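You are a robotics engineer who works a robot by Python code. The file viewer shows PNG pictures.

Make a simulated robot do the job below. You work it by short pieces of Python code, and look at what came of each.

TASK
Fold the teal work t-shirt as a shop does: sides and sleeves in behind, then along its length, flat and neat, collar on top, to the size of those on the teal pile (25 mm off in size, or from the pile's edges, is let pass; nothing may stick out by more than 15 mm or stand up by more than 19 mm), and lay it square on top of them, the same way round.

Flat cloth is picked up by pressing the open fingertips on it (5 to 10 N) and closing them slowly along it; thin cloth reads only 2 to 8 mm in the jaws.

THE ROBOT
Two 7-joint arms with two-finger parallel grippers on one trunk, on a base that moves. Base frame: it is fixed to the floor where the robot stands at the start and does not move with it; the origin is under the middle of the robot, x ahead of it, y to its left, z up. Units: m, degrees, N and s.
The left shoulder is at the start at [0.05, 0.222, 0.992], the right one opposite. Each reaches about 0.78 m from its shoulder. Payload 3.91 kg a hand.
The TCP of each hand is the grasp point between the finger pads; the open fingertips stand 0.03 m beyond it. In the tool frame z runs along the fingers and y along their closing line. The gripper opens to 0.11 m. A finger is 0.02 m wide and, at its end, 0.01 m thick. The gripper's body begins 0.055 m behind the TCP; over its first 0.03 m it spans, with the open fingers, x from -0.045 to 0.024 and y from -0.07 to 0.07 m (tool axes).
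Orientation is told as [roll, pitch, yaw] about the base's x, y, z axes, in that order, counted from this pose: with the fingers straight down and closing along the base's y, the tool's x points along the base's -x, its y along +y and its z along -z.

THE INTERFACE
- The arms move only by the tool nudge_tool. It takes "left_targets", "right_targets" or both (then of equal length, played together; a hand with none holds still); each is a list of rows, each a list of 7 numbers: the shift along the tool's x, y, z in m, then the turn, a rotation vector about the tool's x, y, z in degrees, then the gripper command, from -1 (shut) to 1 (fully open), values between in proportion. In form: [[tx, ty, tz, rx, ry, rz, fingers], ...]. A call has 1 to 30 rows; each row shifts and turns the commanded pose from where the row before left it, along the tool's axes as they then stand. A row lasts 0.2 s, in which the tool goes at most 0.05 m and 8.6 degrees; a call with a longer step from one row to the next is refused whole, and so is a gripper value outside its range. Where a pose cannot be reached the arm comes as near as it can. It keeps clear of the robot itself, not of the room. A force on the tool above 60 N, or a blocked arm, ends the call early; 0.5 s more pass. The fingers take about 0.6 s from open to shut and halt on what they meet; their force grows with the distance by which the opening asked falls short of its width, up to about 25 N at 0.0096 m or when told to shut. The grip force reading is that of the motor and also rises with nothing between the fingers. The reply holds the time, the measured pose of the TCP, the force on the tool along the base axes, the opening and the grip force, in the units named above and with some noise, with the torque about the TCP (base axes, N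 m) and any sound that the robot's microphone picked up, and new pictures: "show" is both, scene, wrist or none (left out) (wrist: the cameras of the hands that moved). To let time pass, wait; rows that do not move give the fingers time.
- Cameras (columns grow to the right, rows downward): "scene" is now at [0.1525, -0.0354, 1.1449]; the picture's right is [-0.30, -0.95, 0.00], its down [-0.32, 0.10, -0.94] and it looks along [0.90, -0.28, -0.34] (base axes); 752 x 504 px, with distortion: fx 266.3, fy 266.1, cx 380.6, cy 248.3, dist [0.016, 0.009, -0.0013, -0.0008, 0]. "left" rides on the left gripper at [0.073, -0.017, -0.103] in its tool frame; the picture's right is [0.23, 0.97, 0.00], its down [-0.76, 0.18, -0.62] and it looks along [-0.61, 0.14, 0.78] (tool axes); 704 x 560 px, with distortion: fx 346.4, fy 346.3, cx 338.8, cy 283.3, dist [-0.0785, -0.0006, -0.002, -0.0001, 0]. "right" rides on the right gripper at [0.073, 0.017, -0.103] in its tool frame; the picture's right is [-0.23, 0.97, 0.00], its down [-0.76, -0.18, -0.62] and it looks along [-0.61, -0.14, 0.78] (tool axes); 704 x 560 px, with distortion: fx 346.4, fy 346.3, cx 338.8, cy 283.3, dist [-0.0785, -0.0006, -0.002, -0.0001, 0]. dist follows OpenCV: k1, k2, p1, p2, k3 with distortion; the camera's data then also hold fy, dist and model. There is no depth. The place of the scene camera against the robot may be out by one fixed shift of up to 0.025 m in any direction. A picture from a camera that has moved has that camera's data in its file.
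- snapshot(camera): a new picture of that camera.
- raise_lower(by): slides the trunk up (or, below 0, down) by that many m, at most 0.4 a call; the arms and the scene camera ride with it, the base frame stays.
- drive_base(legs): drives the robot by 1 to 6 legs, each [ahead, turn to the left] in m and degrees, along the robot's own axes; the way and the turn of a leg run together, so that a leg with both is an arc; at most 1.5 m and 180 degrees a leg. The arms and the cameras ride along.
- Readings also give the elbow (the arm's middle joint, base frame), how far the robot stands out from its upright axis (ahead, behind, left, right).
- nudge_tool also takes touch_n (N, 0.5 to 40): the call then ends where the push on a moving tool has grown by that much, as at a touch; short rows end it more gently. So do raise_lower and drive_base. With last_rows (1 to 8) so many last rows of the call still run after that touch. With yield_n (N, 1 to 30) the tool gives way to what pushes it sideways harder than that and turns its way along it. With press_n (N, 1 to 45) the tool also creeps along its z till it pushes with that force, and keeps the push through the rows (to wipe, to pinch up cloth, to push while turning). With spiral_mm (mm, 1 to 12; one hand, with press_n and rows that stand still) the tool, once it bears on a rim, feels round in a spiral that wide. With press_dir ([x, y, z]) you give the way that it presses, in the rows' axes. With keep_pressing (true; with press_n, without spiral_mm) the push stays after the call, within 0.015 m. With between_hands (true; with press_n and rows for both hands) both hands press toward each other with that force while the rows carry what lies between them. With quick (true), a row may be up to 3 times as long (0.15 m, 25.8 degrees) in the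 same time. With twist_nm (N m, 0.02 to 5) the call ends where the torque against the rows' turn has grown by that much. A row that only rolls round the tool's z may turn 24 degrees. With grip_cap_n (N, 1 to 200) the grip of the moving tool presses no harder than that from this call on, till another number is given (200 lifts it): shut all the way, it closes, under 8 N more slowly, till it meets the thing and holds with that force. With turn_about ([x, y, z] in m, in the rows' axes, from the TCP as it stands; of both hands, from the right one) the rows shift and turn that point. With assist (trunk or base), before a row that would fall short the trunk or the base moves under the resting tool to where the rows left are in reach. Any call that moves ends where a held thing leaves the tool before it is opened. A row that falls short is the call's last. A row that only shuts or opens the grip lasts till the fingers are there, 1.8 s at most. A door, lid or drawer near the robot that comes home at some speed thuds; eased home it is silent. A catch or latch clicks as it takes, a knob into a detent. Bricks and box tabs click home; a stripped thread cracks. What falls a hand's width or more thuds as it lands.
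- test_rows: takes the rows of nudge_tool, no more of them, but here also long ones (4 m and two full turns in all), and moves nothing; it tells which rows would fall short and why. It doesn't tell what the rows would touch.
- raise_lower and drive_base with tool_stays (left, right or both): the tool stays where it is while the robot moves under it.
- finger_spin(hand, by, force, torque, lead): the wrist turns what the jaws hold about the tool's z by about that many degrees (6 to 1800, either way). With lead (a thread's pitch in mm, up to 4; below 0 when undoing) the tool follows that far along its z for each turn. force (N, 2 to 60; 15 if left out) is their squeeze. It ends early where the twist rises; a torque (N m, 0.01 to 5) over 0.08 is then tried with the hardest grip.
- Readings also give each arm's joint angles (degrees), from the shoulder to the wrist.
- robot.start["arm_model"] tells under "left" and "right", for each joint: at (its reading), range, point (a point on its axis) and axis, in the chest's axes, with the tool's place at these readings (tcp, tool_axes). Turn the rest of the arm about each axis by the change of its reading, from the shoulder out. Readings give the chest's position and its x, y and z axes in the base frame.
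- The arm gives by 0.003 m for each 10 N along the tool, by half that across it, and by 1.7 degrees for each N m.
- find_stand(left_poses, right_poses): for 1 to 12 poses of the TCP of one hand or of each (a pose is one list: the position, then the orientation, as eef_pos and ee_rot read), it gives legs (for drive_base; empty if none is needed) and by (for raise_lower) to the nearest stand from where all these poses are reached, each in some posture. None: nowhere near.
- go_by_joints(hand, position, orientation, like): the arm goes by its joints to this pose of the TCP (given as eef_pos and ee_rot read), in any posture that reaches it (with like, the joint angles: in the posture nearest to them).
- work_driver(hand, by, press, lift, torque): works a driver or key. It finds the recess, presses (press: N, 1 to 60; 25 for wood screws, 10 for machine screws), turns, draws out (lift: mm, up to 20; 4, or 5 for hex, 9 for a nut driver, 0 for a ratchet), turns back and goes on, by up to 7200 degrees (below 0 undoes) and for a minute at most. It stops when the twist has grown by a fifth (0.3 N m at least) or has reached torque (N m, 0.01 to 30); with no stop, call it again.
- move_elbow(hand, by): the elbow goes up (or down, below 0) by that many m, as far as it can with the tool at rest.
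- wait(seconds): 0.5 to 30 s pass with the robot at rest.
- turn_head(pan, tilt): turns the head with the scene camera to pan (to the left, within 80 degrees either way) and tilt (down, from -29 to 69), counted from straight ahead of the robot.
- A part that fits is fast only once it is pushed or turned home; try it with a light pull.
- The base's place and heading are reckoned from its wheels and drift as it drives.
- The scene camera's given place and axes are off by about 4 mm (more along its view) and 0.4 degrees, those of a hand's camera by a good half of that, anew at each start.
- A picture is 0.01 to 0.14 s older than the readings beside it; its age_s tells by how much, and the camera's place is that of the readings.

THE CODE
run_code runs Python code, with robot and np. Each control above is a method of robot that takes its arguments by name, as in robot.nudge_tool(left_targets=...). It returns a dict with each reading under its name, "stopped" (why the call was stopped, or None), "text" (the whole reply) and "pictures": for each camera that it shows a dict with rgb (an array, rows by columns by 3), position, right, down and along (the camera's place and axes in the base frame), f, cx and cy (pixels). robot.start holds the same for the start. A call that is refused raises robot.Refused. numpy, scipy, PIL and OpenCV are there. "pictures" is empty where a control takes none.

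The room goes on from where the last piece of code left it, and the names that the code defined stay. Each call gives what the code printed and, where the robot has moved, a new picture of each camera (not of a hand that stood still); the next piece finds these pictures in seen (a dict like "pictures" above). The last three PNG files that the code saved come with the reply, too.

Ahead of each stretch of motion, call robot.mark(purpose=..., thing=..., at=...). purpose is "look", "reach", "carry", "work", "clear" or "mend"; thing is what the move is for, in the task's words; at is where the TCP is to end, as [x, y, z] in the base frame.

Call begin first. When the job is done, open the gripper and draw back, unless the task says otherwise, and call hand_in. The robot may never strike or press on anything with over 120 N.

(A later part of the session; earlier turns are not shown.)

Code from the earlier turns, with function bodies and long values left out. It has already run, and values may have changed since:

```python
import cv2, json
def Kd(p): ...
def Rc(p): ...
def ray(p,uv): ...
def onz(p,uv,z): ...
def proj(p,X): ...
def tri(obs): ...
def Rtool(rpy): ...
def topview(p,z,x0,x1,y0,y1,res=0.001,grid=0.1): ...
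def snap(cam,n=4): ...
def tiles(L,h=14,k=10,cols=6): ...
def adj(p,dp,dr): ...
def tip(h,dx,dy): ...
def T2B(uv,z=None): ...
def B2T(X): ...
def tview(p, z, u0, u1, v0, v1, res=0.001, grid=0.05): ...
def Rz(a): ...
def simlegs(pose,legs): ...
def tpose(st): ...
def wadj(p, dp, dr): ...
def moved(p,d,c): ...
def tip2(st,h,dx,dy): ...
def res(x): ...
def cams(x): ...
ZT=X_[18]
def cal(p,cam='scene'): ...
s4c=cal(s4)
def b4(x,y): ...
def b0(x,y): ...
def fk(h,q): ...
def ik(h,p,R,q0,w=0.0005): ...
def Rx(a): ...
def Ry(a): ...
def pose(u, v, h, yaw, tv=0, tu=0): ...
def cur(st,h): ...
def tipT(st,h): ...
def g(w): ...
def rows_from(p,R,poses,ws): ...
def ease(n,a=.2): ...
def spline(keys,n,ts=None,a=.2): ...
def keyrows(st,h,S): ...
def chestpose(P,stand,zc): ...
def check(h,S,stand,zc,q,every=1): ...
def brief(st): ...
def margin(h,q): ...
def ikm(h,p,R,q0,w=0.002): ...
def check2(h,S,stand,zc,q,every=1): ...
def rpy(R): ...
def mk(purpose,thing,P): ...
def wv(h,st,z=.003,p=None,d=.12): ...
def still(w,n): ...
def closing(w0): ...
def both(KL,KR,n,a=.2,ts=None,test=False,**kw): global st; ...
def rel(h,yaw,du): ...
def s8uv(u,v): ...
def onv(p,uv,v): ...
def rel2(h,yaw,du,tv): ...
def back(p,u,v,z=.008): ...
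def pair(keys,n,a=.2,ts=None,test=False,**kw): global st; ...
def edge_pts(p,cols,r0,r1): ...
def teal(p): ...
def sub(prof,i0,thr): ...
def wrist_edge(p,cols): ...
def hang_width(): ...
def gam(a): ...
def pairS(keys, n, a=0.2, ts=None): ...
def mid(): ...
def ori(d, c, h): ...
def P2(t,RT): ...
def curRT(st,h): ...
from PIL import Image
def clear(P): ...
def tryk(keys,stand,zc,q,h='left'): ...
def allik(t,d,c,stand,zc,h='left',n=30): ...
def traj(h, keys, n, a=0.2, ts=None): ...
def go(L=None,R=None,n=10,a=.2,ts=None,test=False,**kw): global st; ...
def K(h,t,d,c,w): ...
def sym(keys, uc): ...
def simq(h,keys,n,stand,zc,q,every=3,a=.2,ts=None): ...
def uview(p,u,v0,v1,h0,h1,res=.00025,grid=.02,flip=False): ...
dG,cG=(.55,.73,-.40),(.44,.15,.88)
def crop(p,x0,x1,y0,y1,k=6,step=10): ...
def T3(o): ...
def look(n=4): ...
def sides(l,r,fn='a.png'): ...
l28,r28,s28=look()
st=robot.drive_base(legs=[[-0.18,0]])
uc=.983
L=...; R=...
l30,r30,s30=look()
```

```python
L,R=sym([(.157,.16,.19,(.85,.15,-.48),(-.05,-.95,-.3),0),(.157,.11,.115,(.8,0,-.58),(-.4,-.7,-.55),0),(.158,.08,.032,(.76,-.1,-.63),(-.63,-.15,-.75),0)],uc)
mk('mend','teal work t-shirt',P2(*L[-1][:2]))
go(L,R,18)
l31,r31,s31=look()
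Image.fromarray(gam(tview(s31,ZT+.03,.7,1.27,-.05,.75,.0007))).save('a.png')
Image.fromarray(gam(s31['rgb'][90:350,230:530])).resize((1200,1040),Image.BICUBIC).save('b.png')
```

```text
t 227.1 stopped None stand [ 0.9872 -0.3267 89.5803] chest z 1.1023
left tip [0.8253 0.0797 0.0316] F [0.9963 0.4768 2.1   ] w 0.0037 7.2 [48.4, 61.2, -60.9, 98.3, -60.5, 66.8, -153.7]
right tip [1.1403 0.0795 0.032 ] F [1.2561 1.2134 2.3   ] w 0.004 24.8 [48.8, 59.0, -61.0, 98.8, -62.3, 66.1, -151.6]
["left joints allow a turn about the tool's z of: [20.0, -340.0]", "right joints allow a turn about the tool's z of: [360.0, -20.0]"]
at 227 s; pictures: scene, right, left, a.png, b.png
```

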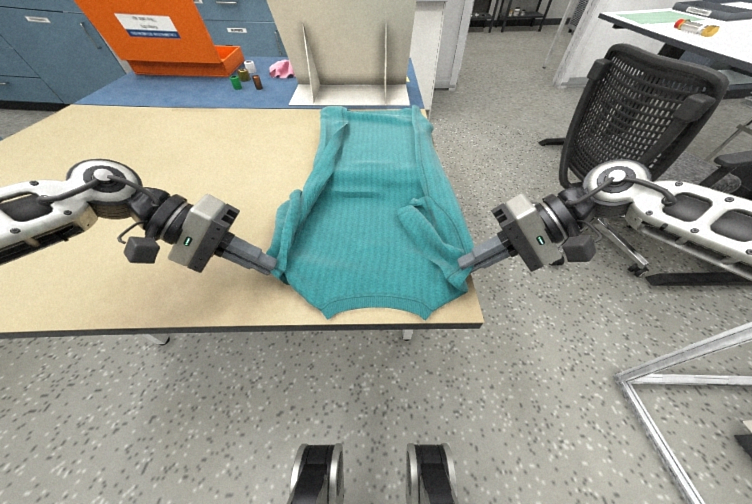

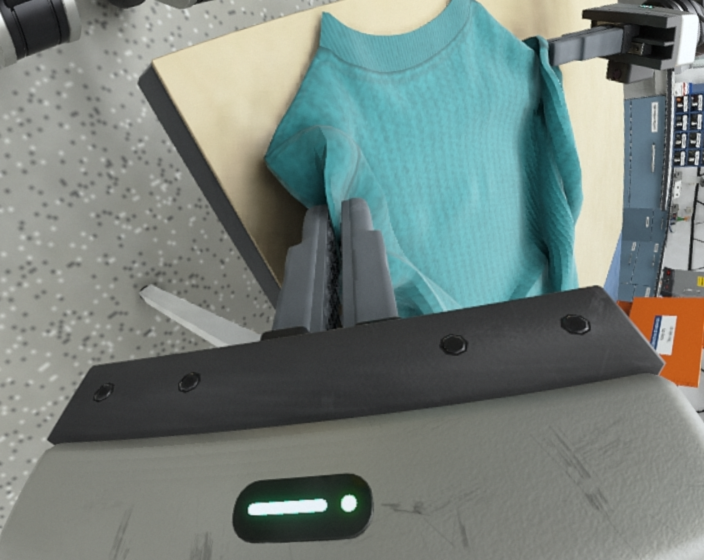

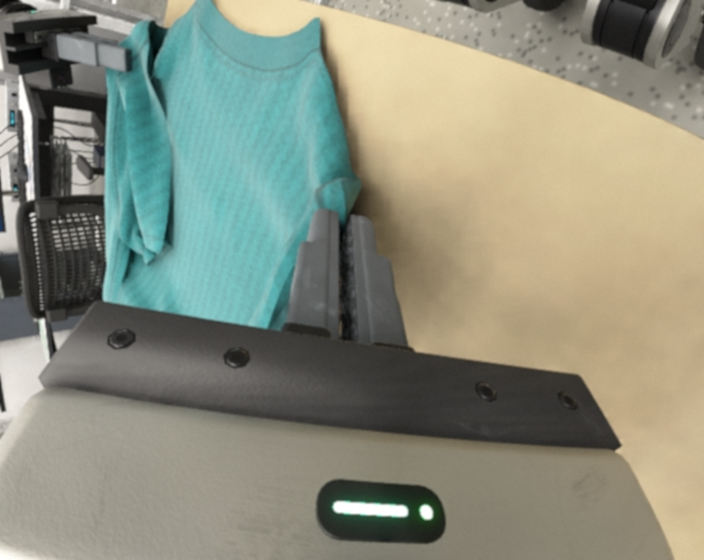

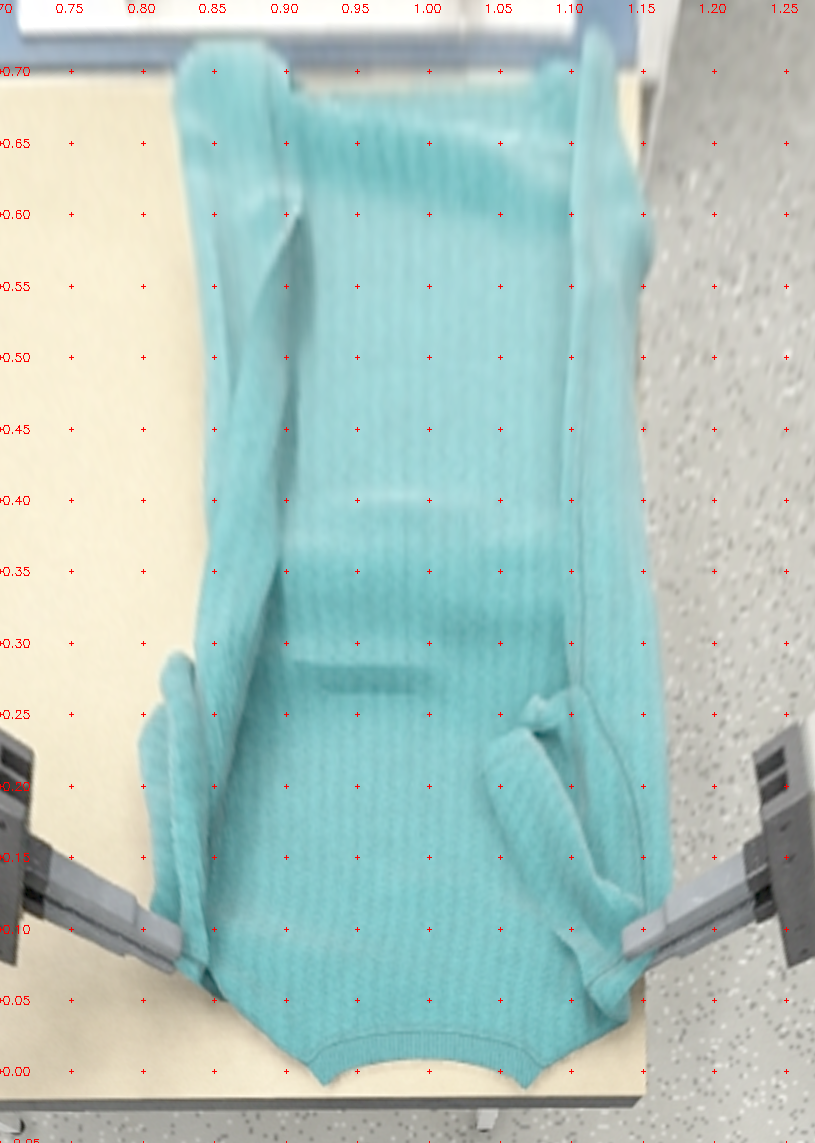

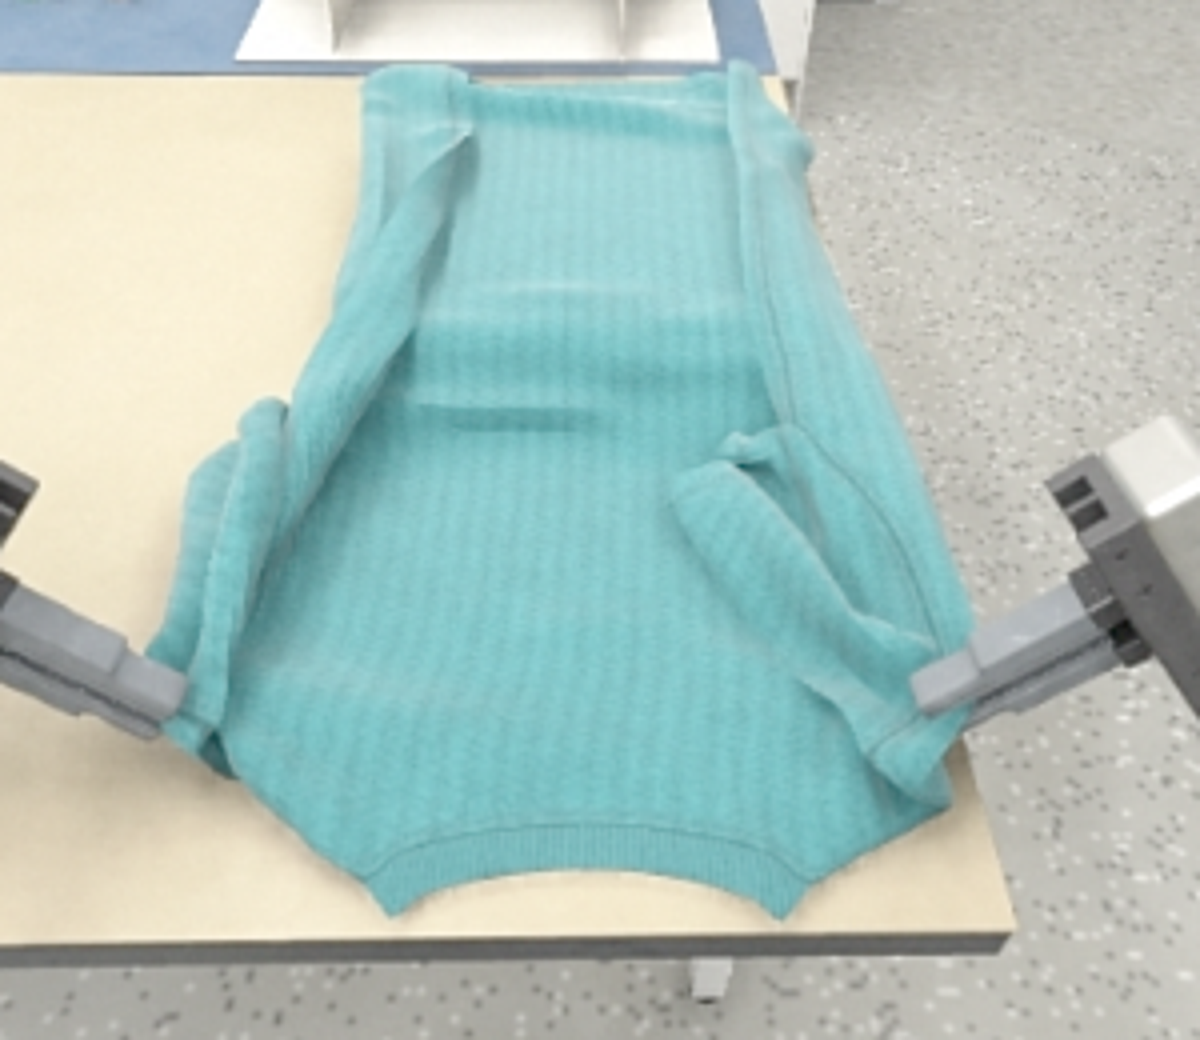

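```python
for k,v in list(globals().items()):
    if isinstance(v,dict) and 'rgb' in v and 'position' in v: print(k,v['rgb'].shape[:2],np.round(B2T(v['position'])-[0,0,ZT],2),end=' | ')
```

```text
r_ (560, 704) [-0.16  0.16  0.42] | l_ (560, 704) [-0.15  0.48  0.36] | sc (504, 752) [-0.35  0.37  0.34] | s2 (504, 752) [-0.41  0.28  0.29] | s3 (504, 752) [-0.46  0.19  0.3 ] | s4 (504, 752) [ 0.37 -0.2   0.31] | r4 (560, 704) [ 0.67 -0.08  0.42] | l4 (560, 704) [0.36 0.04 0.36] | s4c (504, 752) [ 0.38 -0.19  0.3 ] | s0c (504, 752) [-0.34  0.36  0.34] | s5 (504, 752) [ 0.38 -0.23  0.38] | r6 (560, 704) [0.64 0.26 0.28] | s7 (504, 752) [ 0.38 -0.16  0.4 ] | l7 (560, 704) [0.16 0.33 0.39] | r7 (560, 704) [0.64 0.34 0.39] | s8 (504, 752) [ 0.38 -0.16  0.4 ] | l8 (560, 704) [0.15 0.17 0.26] | r8 (560, 704) [0.66 0.17 0.26] | l9 (560, 704) [0.16 0.11 0.39] | r9 (560, 704) [0.64 0.11 0.39] | s9 (504, 752) [ 0.38 -0.03  0.4 ] | s10 (504, 752) [ 0.38 -0.03  0.4 ] | l10 (560, 704) [0.17 0.33 0.28] | r10 (560, 704) [0.62 0.33 0.28] | s11 (504, 752) [ 0.38 -0.03  0.4 ] | s12 (504, 752) [ 0.38 -0.03  0.52] | s13 (504, 752) [ 1.   -0.05  0.52] | l13 (560, 704) [0.94 0.26 0.53] | r13 (560, 704) [1.04 0.26 0.53] | s14 (504, 752) [1.   0.   0.52] | l14 (560, 704) [0.93 0.54 0.47] | r14 (560, 704) [1.03 0.54 0.47] | wp (560, 704) [0.9  0.54 0.47] | s15 (504, 752) [1.   0.   0.52] | l15 (560, 704) [0.9  0.54 0.47] | r15 (560, 704) [1.06 0.54 0.46] | sp (504, 752) [1.   0.   0.52] | s16 (504, 752) [1.   0.   0.52] | s17 (504, 752) [1.   0.   0.52] | s18 (504, 752) [1.   0.   0.52] | l18 (560, 704) [0.85 0.21 0.26] | r18 (560, 704) [1.12 0.21 0.25] | l19 (560, 704) [0.64 0.53 0.16] | r19 (560, 704) [1.34 0.53 0.15] | s19 (504, 752) [1.   0.   0.39] | l20 (560, 704) [0.71 0.55 0.11] | r20 (560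, 704) [1.26 0.53 0.1 ] | s20 (504, 752) [1.   0.   0.39] | l21 (560, 704) [0.7  0.57 0.12] | r21 (560, 704) [1.26 0.57 0.12] | s21 (504, 752) [1.   0.   0.39] | l22 (560, 704) [0.75 0.38 0.36] | r22 (560, 704) [1.22 0.38 0.36] | s22 (504, 752) [1.   0.   0.39] | l23 (560, 704) [0.7  0.57 0.13] | r23 (560, 704) [1.26 0.56 0.13] | s23 (504, 752) [1.   0.   0.39] | l24 (560, 704) [0.7  0.56 0.13] | r24 (560, 704) [1.28 0.56 0.13] | s24 (504, 752) [1.   0.   0.39] | l25 (560, 704) [0.69 0.56 0.13] | r25 (560, 704) [1.29 0.56 0.13] | s25 (504, 752) [1.   0.   0.39] | l26 (560, 704) [0.7  0.56 0.13] | r26 (560, 704) [1.29 0.56 0.13] | s26 (504, 752) [1.   0.   0.39] | l27 (560, 704) [0.7  0.56 0.13] | r27 (560, 704) [1.3  0.56 0.14] | s27 (504, 752) [1.   0.   0.39] | l28 (560, 704) [0.7  0.56 0.13] | r28 (560, 704) [1.29 0.56 0.13] | s28 (504, 752) [1.   0.   0.39] | l29 (560, 704) [0.74 0.38 0.36] | r29 (560, 704) [1.24 0.38 0.36] | s29 (504, 752) [1.   0.   0.39] | l30 (560, 704) [0.74 0.2  0.36] | r30 (560, 704) [1.24 0.2  0.36] | s30 (504, 752) [ 1.   -0.18  0.39] | l31 (560, 704) [0.74 0.02 0.14] | r31 (560, 704) [1.23 0.03 0.14] | s31 (504, 752) [ 1.   -0.18  0.39] |
at 227 s; pictures: none, as the robot has not moved
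```

```python
Image.fromarray(gam(tview(s4c,ZT+.003,-.05,.85,-.02,.78,.0009))).save('a.png')
Image.fromarray(np.hstack([gam(tview(l30,ZT+.05,.76,1.22,.25,.72,.0006)),gam(tview(r30,ZT+.05,.76,1.22,.25,.72,.0006))])).save('b.png')
```

```text
at 227 s; pictures: a.png, b.png
```

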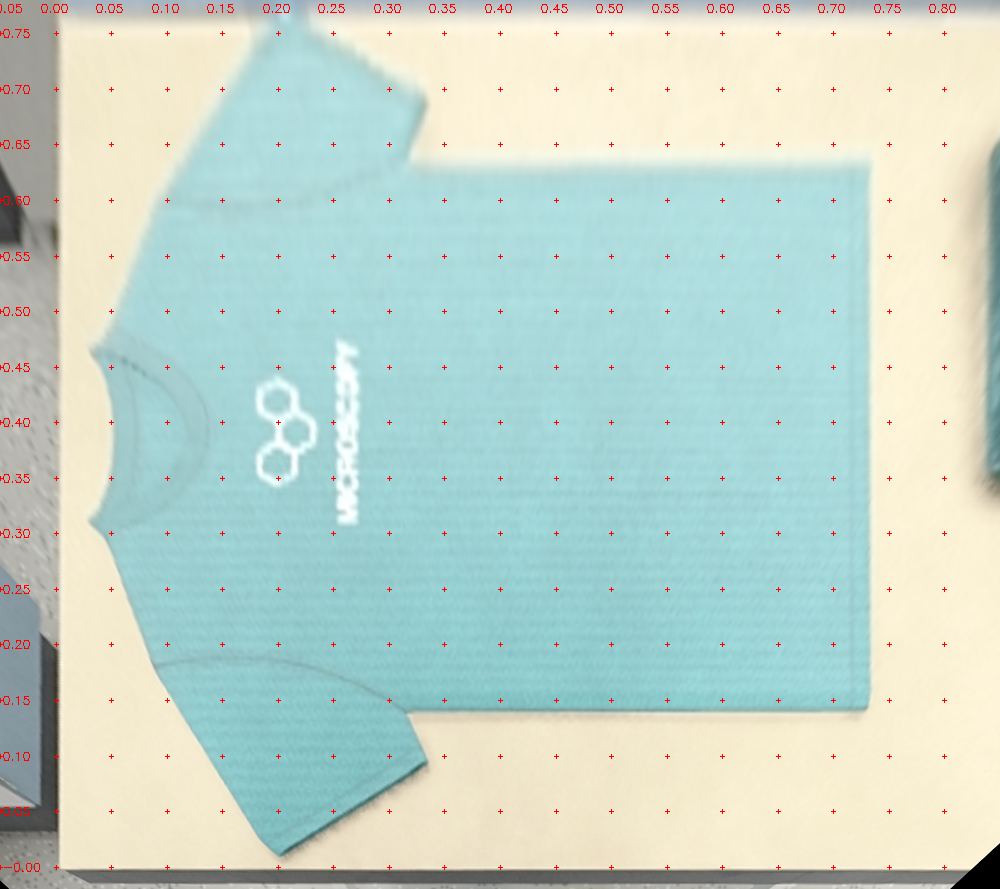

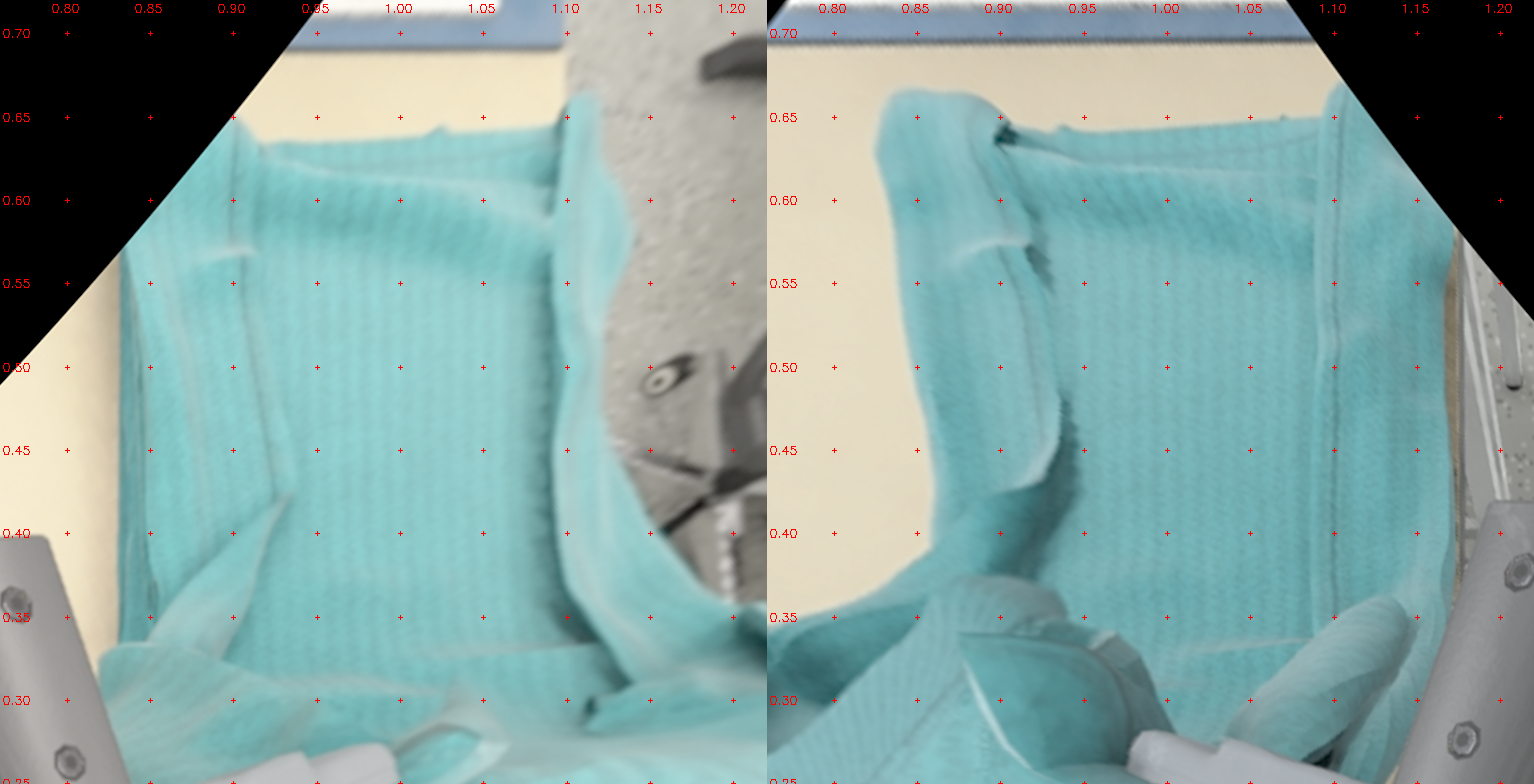

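```python
dN,cN=(.76,-.1,-.63),(-.63,-.15,-.75)
L=[K('left',(.812,.078,.024),dN,cN,0),K('left',(.812,.078,.024),dN,cN,.022),K('left',(.785,.083,.036),dN,cN,.024),K('left',(.765,.12,.10),(.5,0,-.86),(-.86,0,-.5),.04),K('left',(.78,.19,.15),(.15,.1,-1),(-1,0,0),.05)]
R=[K('right',(1.127,.078,.024),dN,cN,0),K('right',(1.127,.078,.024),dN,cN,.022),K('right',(1.158,.083,.036),dN,cN,.024),K('right',(1.175,.12,.10),(.5,0,-.86),(-.86,0,-.5),.04),K('right',(1.10,.19,.15),(.15,.1,-1),(-1,0,0),.05)]
ts=[0,4,7,10,15,22]
t=go(L,R,22,a=.08,ts=ts,test=True); print(t); print([clear(P) for P in traj('left',L,22,.08,ts)[0]][3:9])
if 'every row' in t:
    mk('mend','teal work t-shirt',P2(*L[-1][:2]))
    go(L,R,22,a=.08,ts=ts)
    l32,r32,s32=look()
    Image.fromarray(gam(tview(s32,ZT+.015,.7,1.27,-.05,.75,.0007))).save('a.png')
    Image.fromarray(np.hstack([gam(tview(l32,ZT+.012,.72,1.0,0,.4,.0004)),gam(tview(r32,ZT+.012,.95,1.23,0,.4,.0004))])).save('b.png')
```

```text
left_targets max step 0.02 4.8
right_targets max step 0.022 4.8
every row is in reach
[(np.float64(0.017), np.float64(0.097)), (np.float64(0.017), np.float64(0.097)), (np.float64(0.017), np.float64(0.097)), (np.float64(0.017), np.float64(0.097)), (np.float64(0.018), np.float64(0.098)), (np.float64(0.023), np.float64(0.102))]
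t 232.1 stopped None stand [ 0.9871 -0.3267 89.5803] chest z 1.1023
left tip [0.78   0.1894 0.1512] F [1.6043 0.276  0.2   ] w 0.0495 0.1 [81.7, 43.8, -65.6, 88.9, -94.3, 98.5, -137.0]
right tip [1.0999 0.1899 0.1503] F [-1.1597 -0.3242  0.5   ] w 0.0491 0.0 [84.9, 29.7, -70.4, 85.9, -95.6, 96.7, -126.2]
["left joints allow a turn about the tool's z of: [30.0, -310.0]", "right joints allow a turn about the tool's z of: [300.0, -40.0]"]
at 232 s; pictures: scene, right, left, a.png, b.png
```

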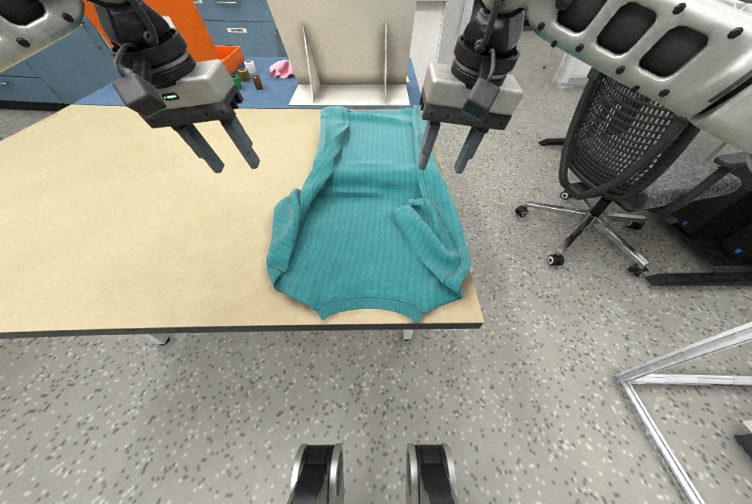

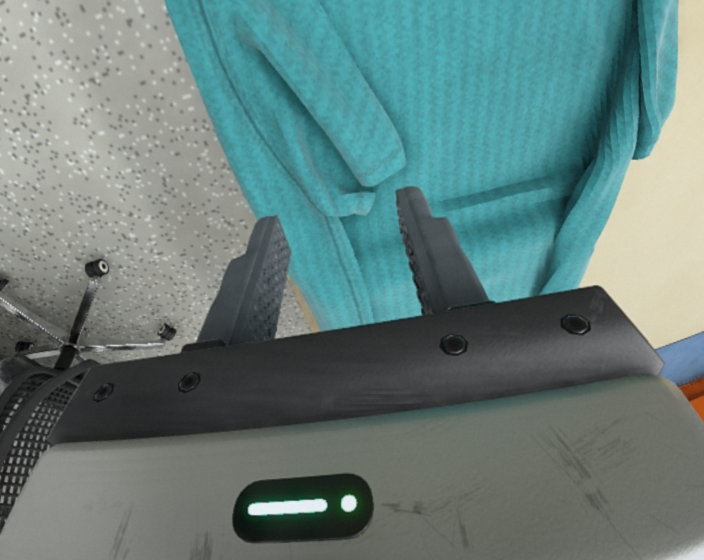

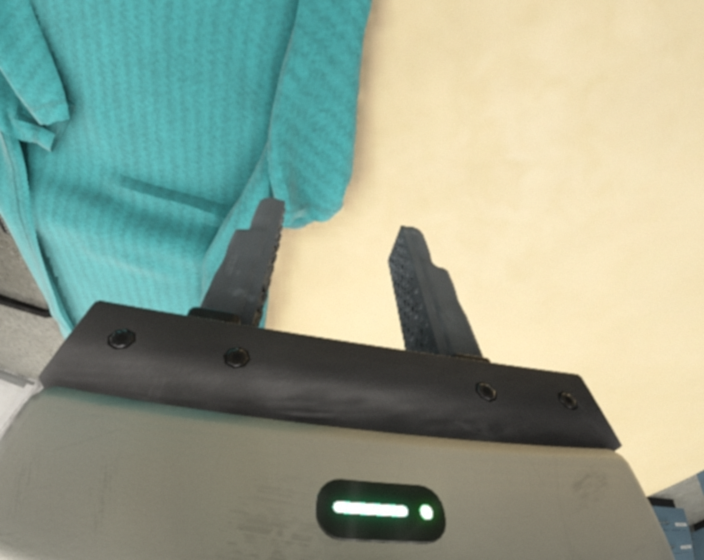

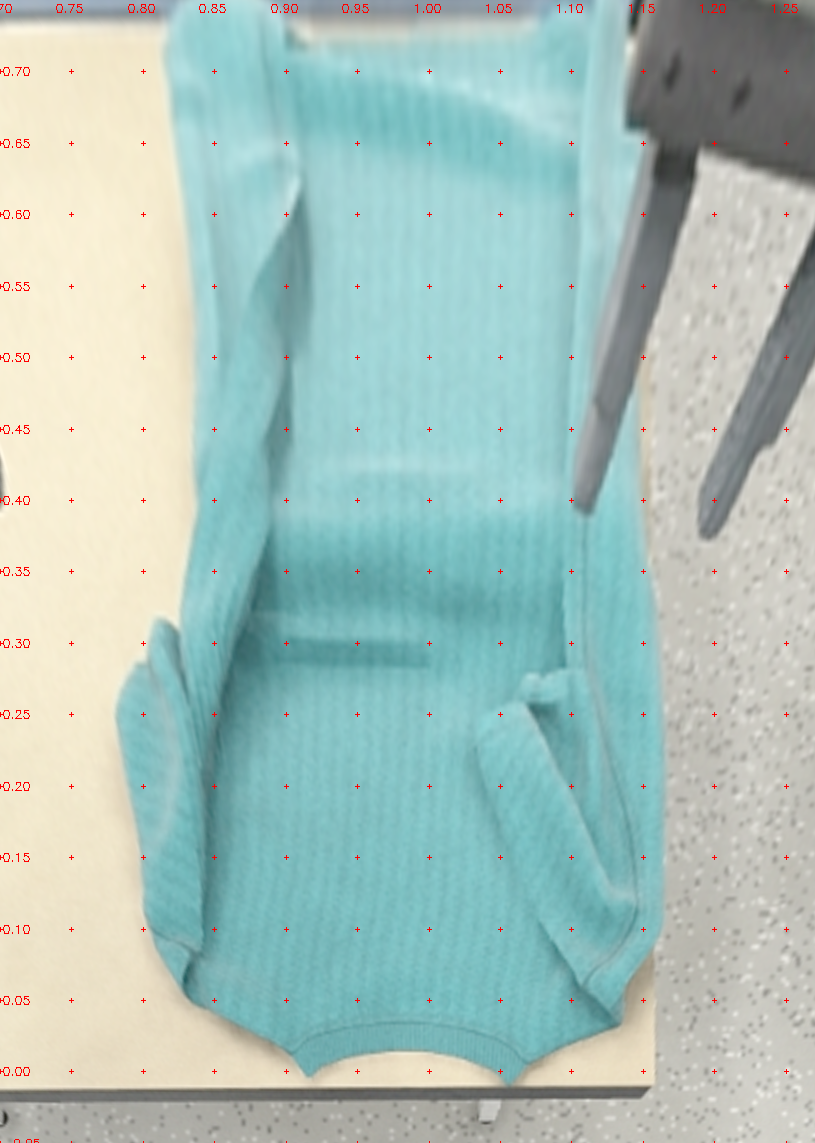

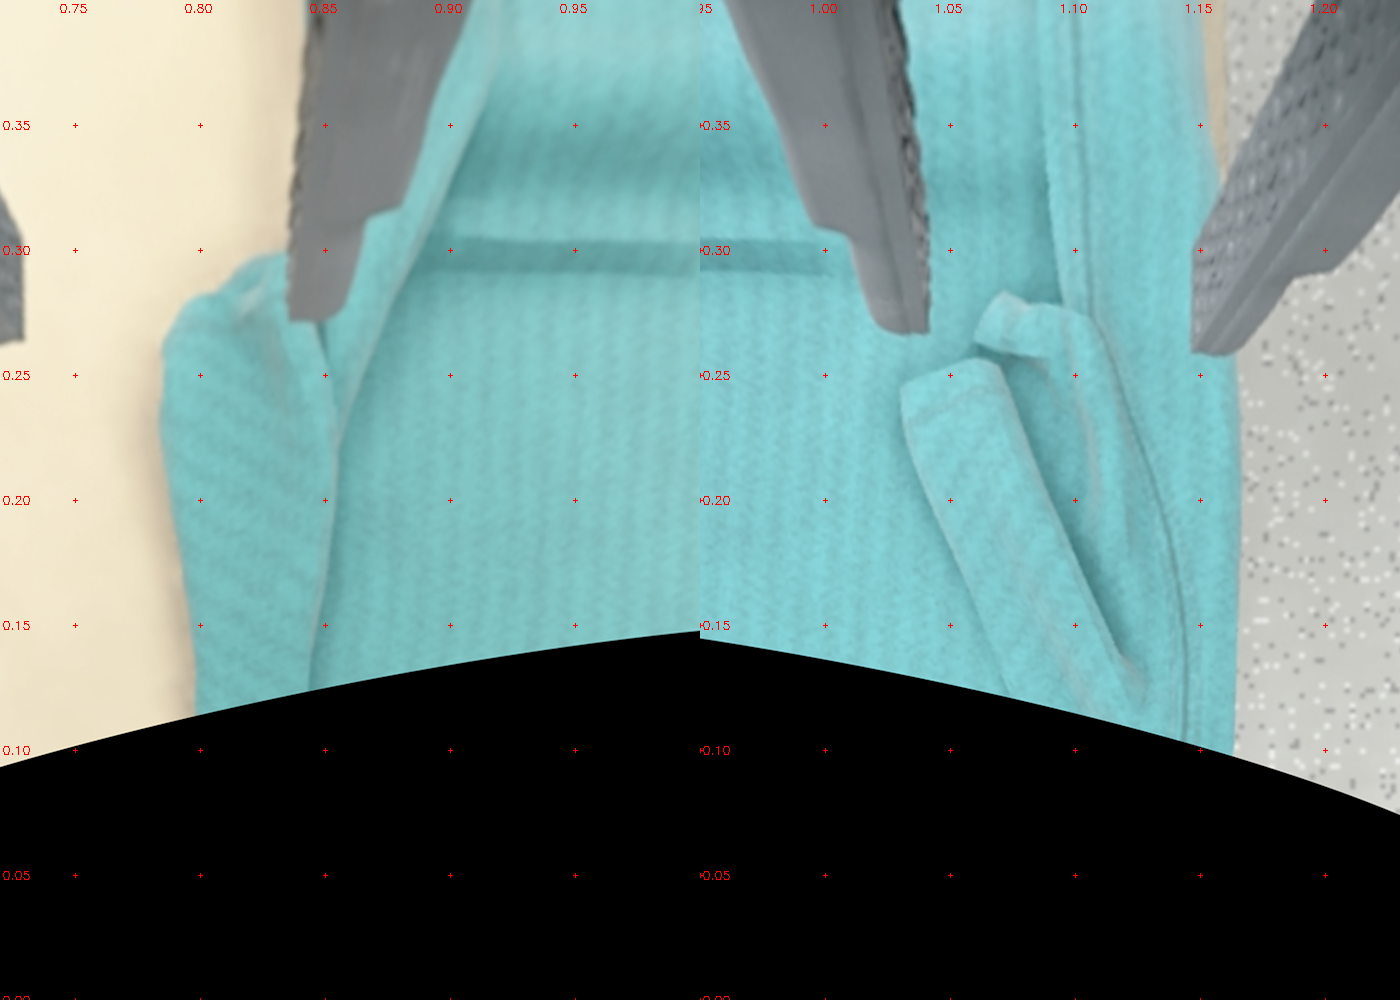

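```python
l32,r32,s32=look(10)
def rot180crop(p,x0,x1,y0,y1,k):
    return crop(p,x0,x1,y0,y1,k,20)
def enh(a):
    g_=cv2.cvtColor(a,cv2.COLOR_RGB2LAB); g_[...,0]=cv2.createCLAHE(3,(3,3)).apply(g_[...,0]); return cv2.cvtColor(g_,cv2.COLOR_LAB2RGB)
def cropE(p,x0,x1,y0,y1,k,step=20):
    q=dict(p); a=p['rgb'].copy(); a[y0:y1,x0:x1]=(255*(enh(a[y0:y1,x0:x1])/255.)**1.4).astype(np.uint8); q['rgb']=a; return crop(q,x0,x1,y0,y1,k,step)
Image.fromarray(np.hstack([cropE(r32,230,430,40,260,4),cropE(r32,520,704,0,220,4)])).save('a.png')
Image.fromarray(np.hstack([cropE(l32,0,120,20,260,4),cropE(l32,180,400,20,260,4)])).save('b.png')
Image.fromarray(cropE(s32,255,485,100,330,5,10)).save('c.png')
```

```text
at 232 s; pictures: a.png, b.png, c.png
```

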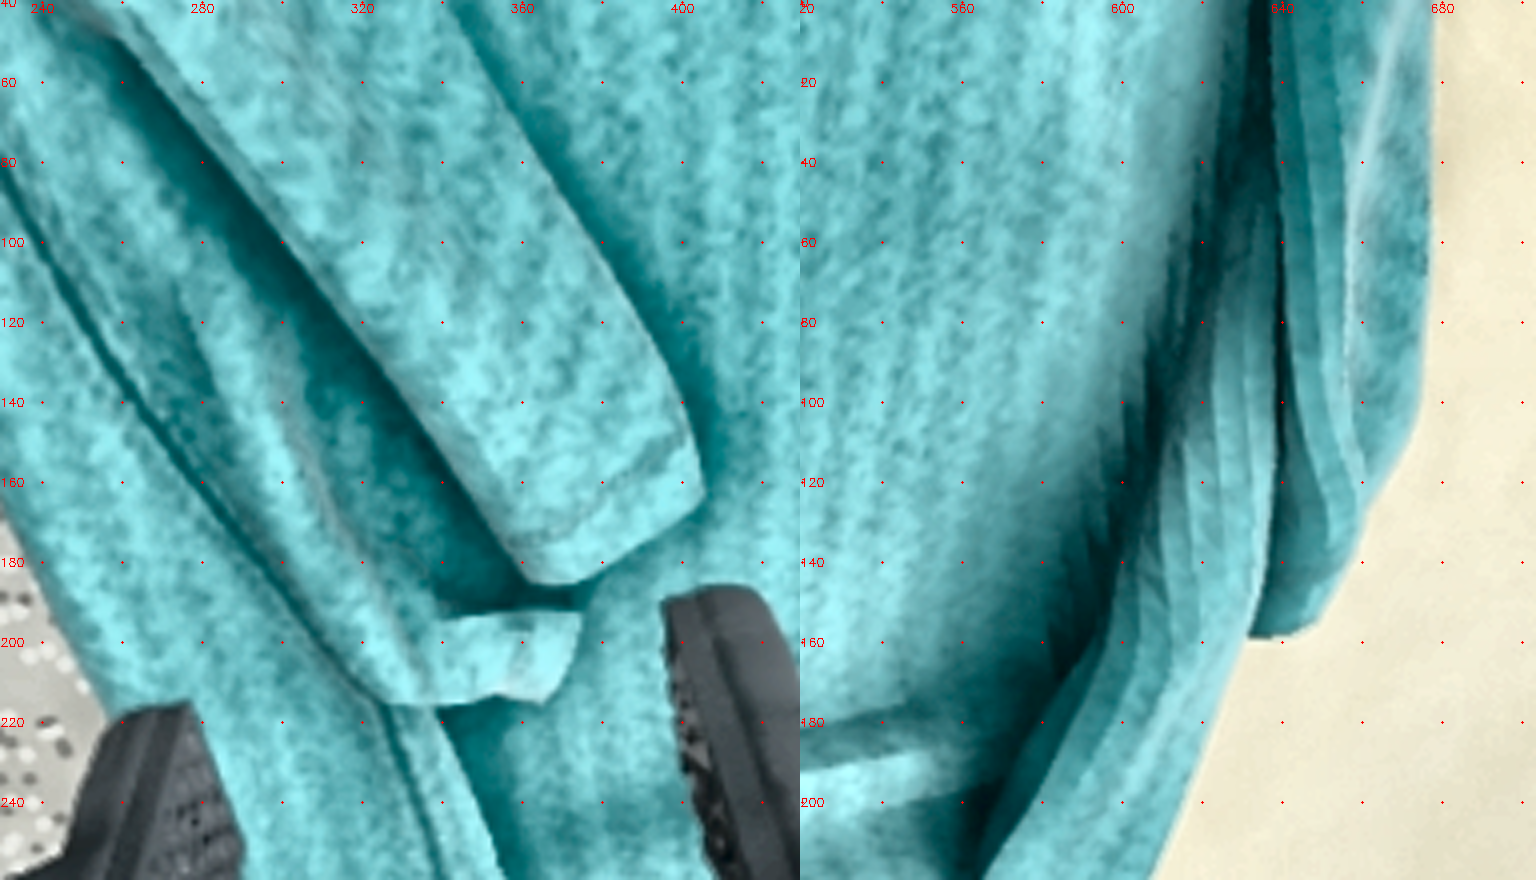

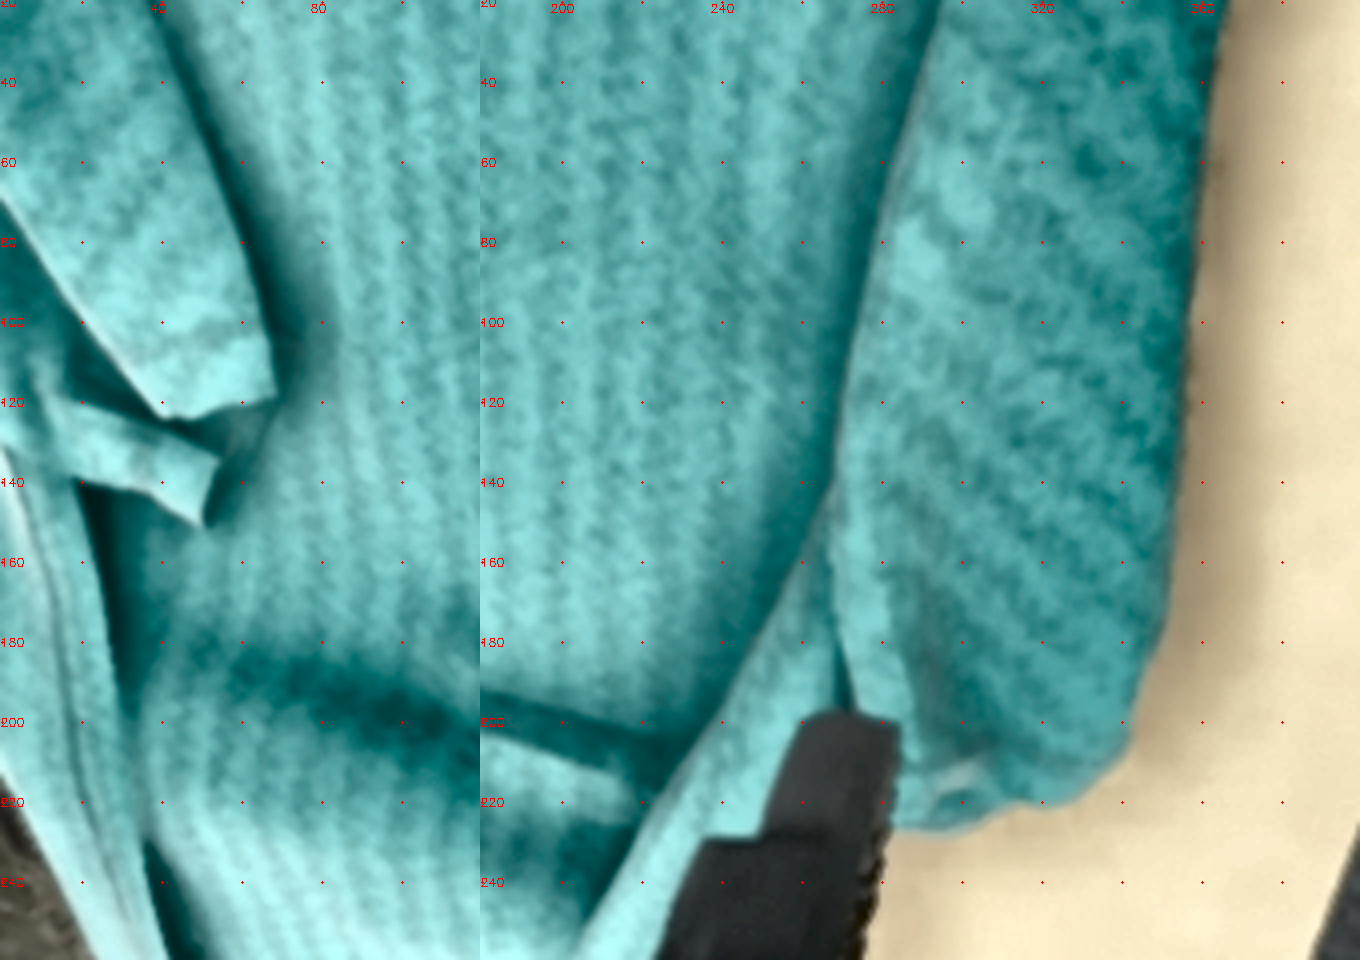

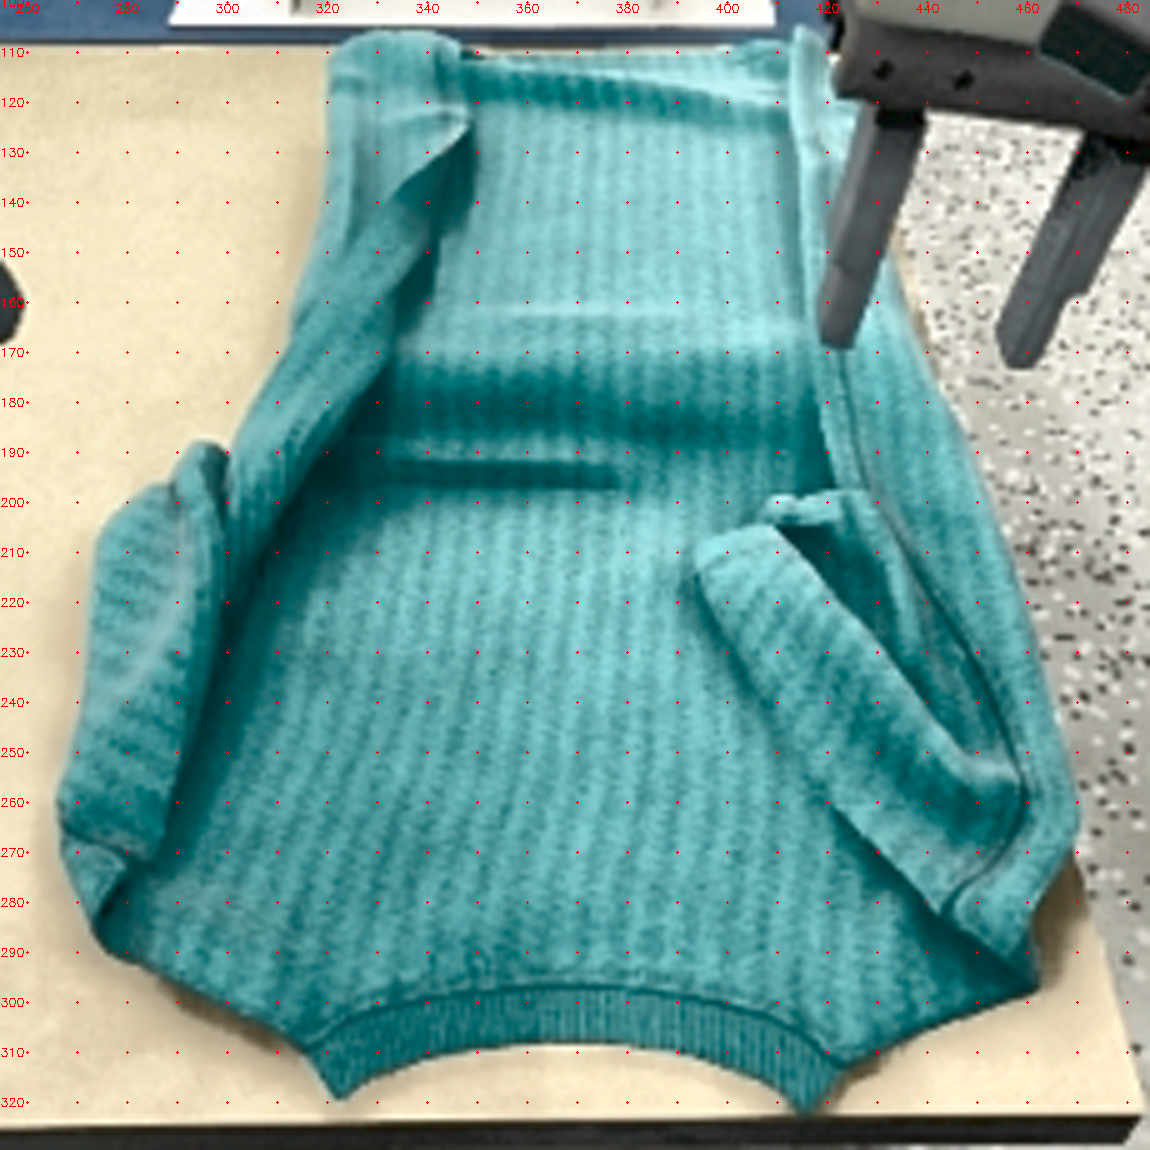

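```python
print('cuff inner',T3([(r32,(405,164)),(l32,(68,118)),(s32,(394,210))]))
print('cuff outer',T3([(r32,(364,184)),(l32,(41,124)),(s32,(408,204.5))]))
print('low corner a',T3([(r32,(374,194)),(l32,(54,134))]))
print('low corner b',T3([(r32,(365,214)),(l32,(50,150)),(s32,(410,198.5))]))
print('armpit',T3([(r32,(325,216)),(l32,(2,131)),(s32,(428,198))]))
print('L cuff far',T3([(r32,(638,158)),(l32,(290,227)),(s32,(296,188))]))
print('L cuff outer',T3([(r32,(674,105)),(l32,(341,205)),(s32,(275,206))]))
print('collar tips',np.round(B2T(onz(s32,[(322.5,319),(416,321.5)],ZT+.003)),3))
print('R shoulder seam end',np.round(B2T(onz(s32,[(443,282),(462,297),(274,287),(266,263),(280,271)],ZT+.01)),3))
brief(st)
```

```text
cuff inner (array([1.033 , 0.2409, 0.0178]), [0.0014, 0.0008, 0.0017])
cuff outer (array([1.0656, 0.252 , 0.0186]), [0.0032, 0.0006, 0.0028])
low corner a (array([1.0604, 0.2639, 0.0128]), [0.0006, 0.0006])
low corner b (array([1.071 , 0.2819, 0.0126]), [0.0005, 0.0003, 0.0005])
armpit (array([1.1059, 0.2633, 0.0284]), [0.0003, 0.0002, 0.0004])
L cuff far (array([0.8242, 0.2805, 0.0392]), [0.0005, 0.0031, 0.0035])
L cuff outer (array([0.7849, 0.2469, 0.0252]), [0.003, 0.0048, 0.0028])
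collar tips [[ 0.913  0.003  0.802]
 [ 1.058 -0.002  0.802]]
R shoulder seam end [[1.11  0.065 0.809]
 [1.136 0.036 0.809]
 [0.827 0.057 0.809]
 [0.8   0.107 0.809]
 [0.829 0.09  0.809]]
t 232.1 stopped None stand [ 0.9871 -0.3267 89.5803] chest z 1.1023
left tip [0.78   0.1894 0.1512] F [1.6043 0.276  0.2   ] w 0.0495 0.1 [81.7, 43.8, -65.6, 88.9, -94.3, 98.5, -137.0]
right tip [1.0999 0.1899 0.1503] F [-1.1597 -0.3242  0.5   ] w 0.0491 0.0 [84.9, 29.7, -70.4, 85.9, -95.6, 96.7, -126.2]
["left joints allow a turn about the tool's z of: [30.0, -310.0]", "right joints allow a turn about the tool's z of: [300.0, -40.0]"]
at 232 s; pictures: none, as the robot has not moved
```

```python
def dc(yaw,pitch):
    # left-hand description: fingers point inward (yaw from +u toward +v), pitched down; camera toward the robot
    a,b=np.radians([yaw,pitch]); e=np.array([np.cos(a),np.sin(a),0]); z=np.array([0,0,1.])
    return e*np.cos(b)-z*np.sin(b), -(e*np.sin(b)+z*np.cos(b))
def KF(h,F,yaw,pitch,w,wc=None):
    # key by the pad tip F of the lower finger; wc = opening the jaws will really have
    d,c=dc(yaw,pitch); m=np.array([1,1,1]) if h=='left' else np.array([-1,1,1])
    return K(h,np.array(F)-c*m*(w if wc is None else wc)/2,d,c,w)
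L=[KF('left',(.93,.20,.10),10,65,.04),KF('left',(1.018,.217,.012),18,50,.035)]
R=[K('right',(1.17,.2,.16),(.25,.1,-1),(-1,0,0),.045),K('right',(1.22,.21,.165),(.4,.1,-1),(-1,0,0),.04)]
t=go(L,R,14,test=True); print(t); print(clear(P2(*L[-1][:2])))
if 'every row' in t:
    mk('mend','right sleeve of the teal work t-shirt',P2(*L[-1][:2]))
    go(L,R,14)
    l33,r33,s33=look(6)
    Image.fromarray(cropE(l33,200,480,60,350,3.4)).save('a.png')
```

```text
left_targets max step 0.026 3.4
right_targets max step 0.012 1.4
every row is in reach
(np.float64(0.043), np.float64(0.1))
t 235.8 stopped None stand [ 0.9872 -0.3267 89.5803] chest z 1.1023
left tip [1.0304 0.2228 0.0237] F [ 0.233  -0.3401  0.4   ] w 0.0356 0.1 [61.2, 19.7, -66.0, 77.2, -103.7, 58.6, -115.3]
right tip [1.2194 0.2105 0.1643] F [-0.3294 -0.5491  0.3   ] w 0.04 0.0 [80.3, 46.2, -61.6, 78.7, -84.9, 93.3, -149.1]
["left joints allow a turn about the tool's z of: [50.0, -320.0]", "right joints allow a turn about the tool's z of: [320.0, -20.0]"]
at 236 s; pictures: scene, right, left, a.png
```

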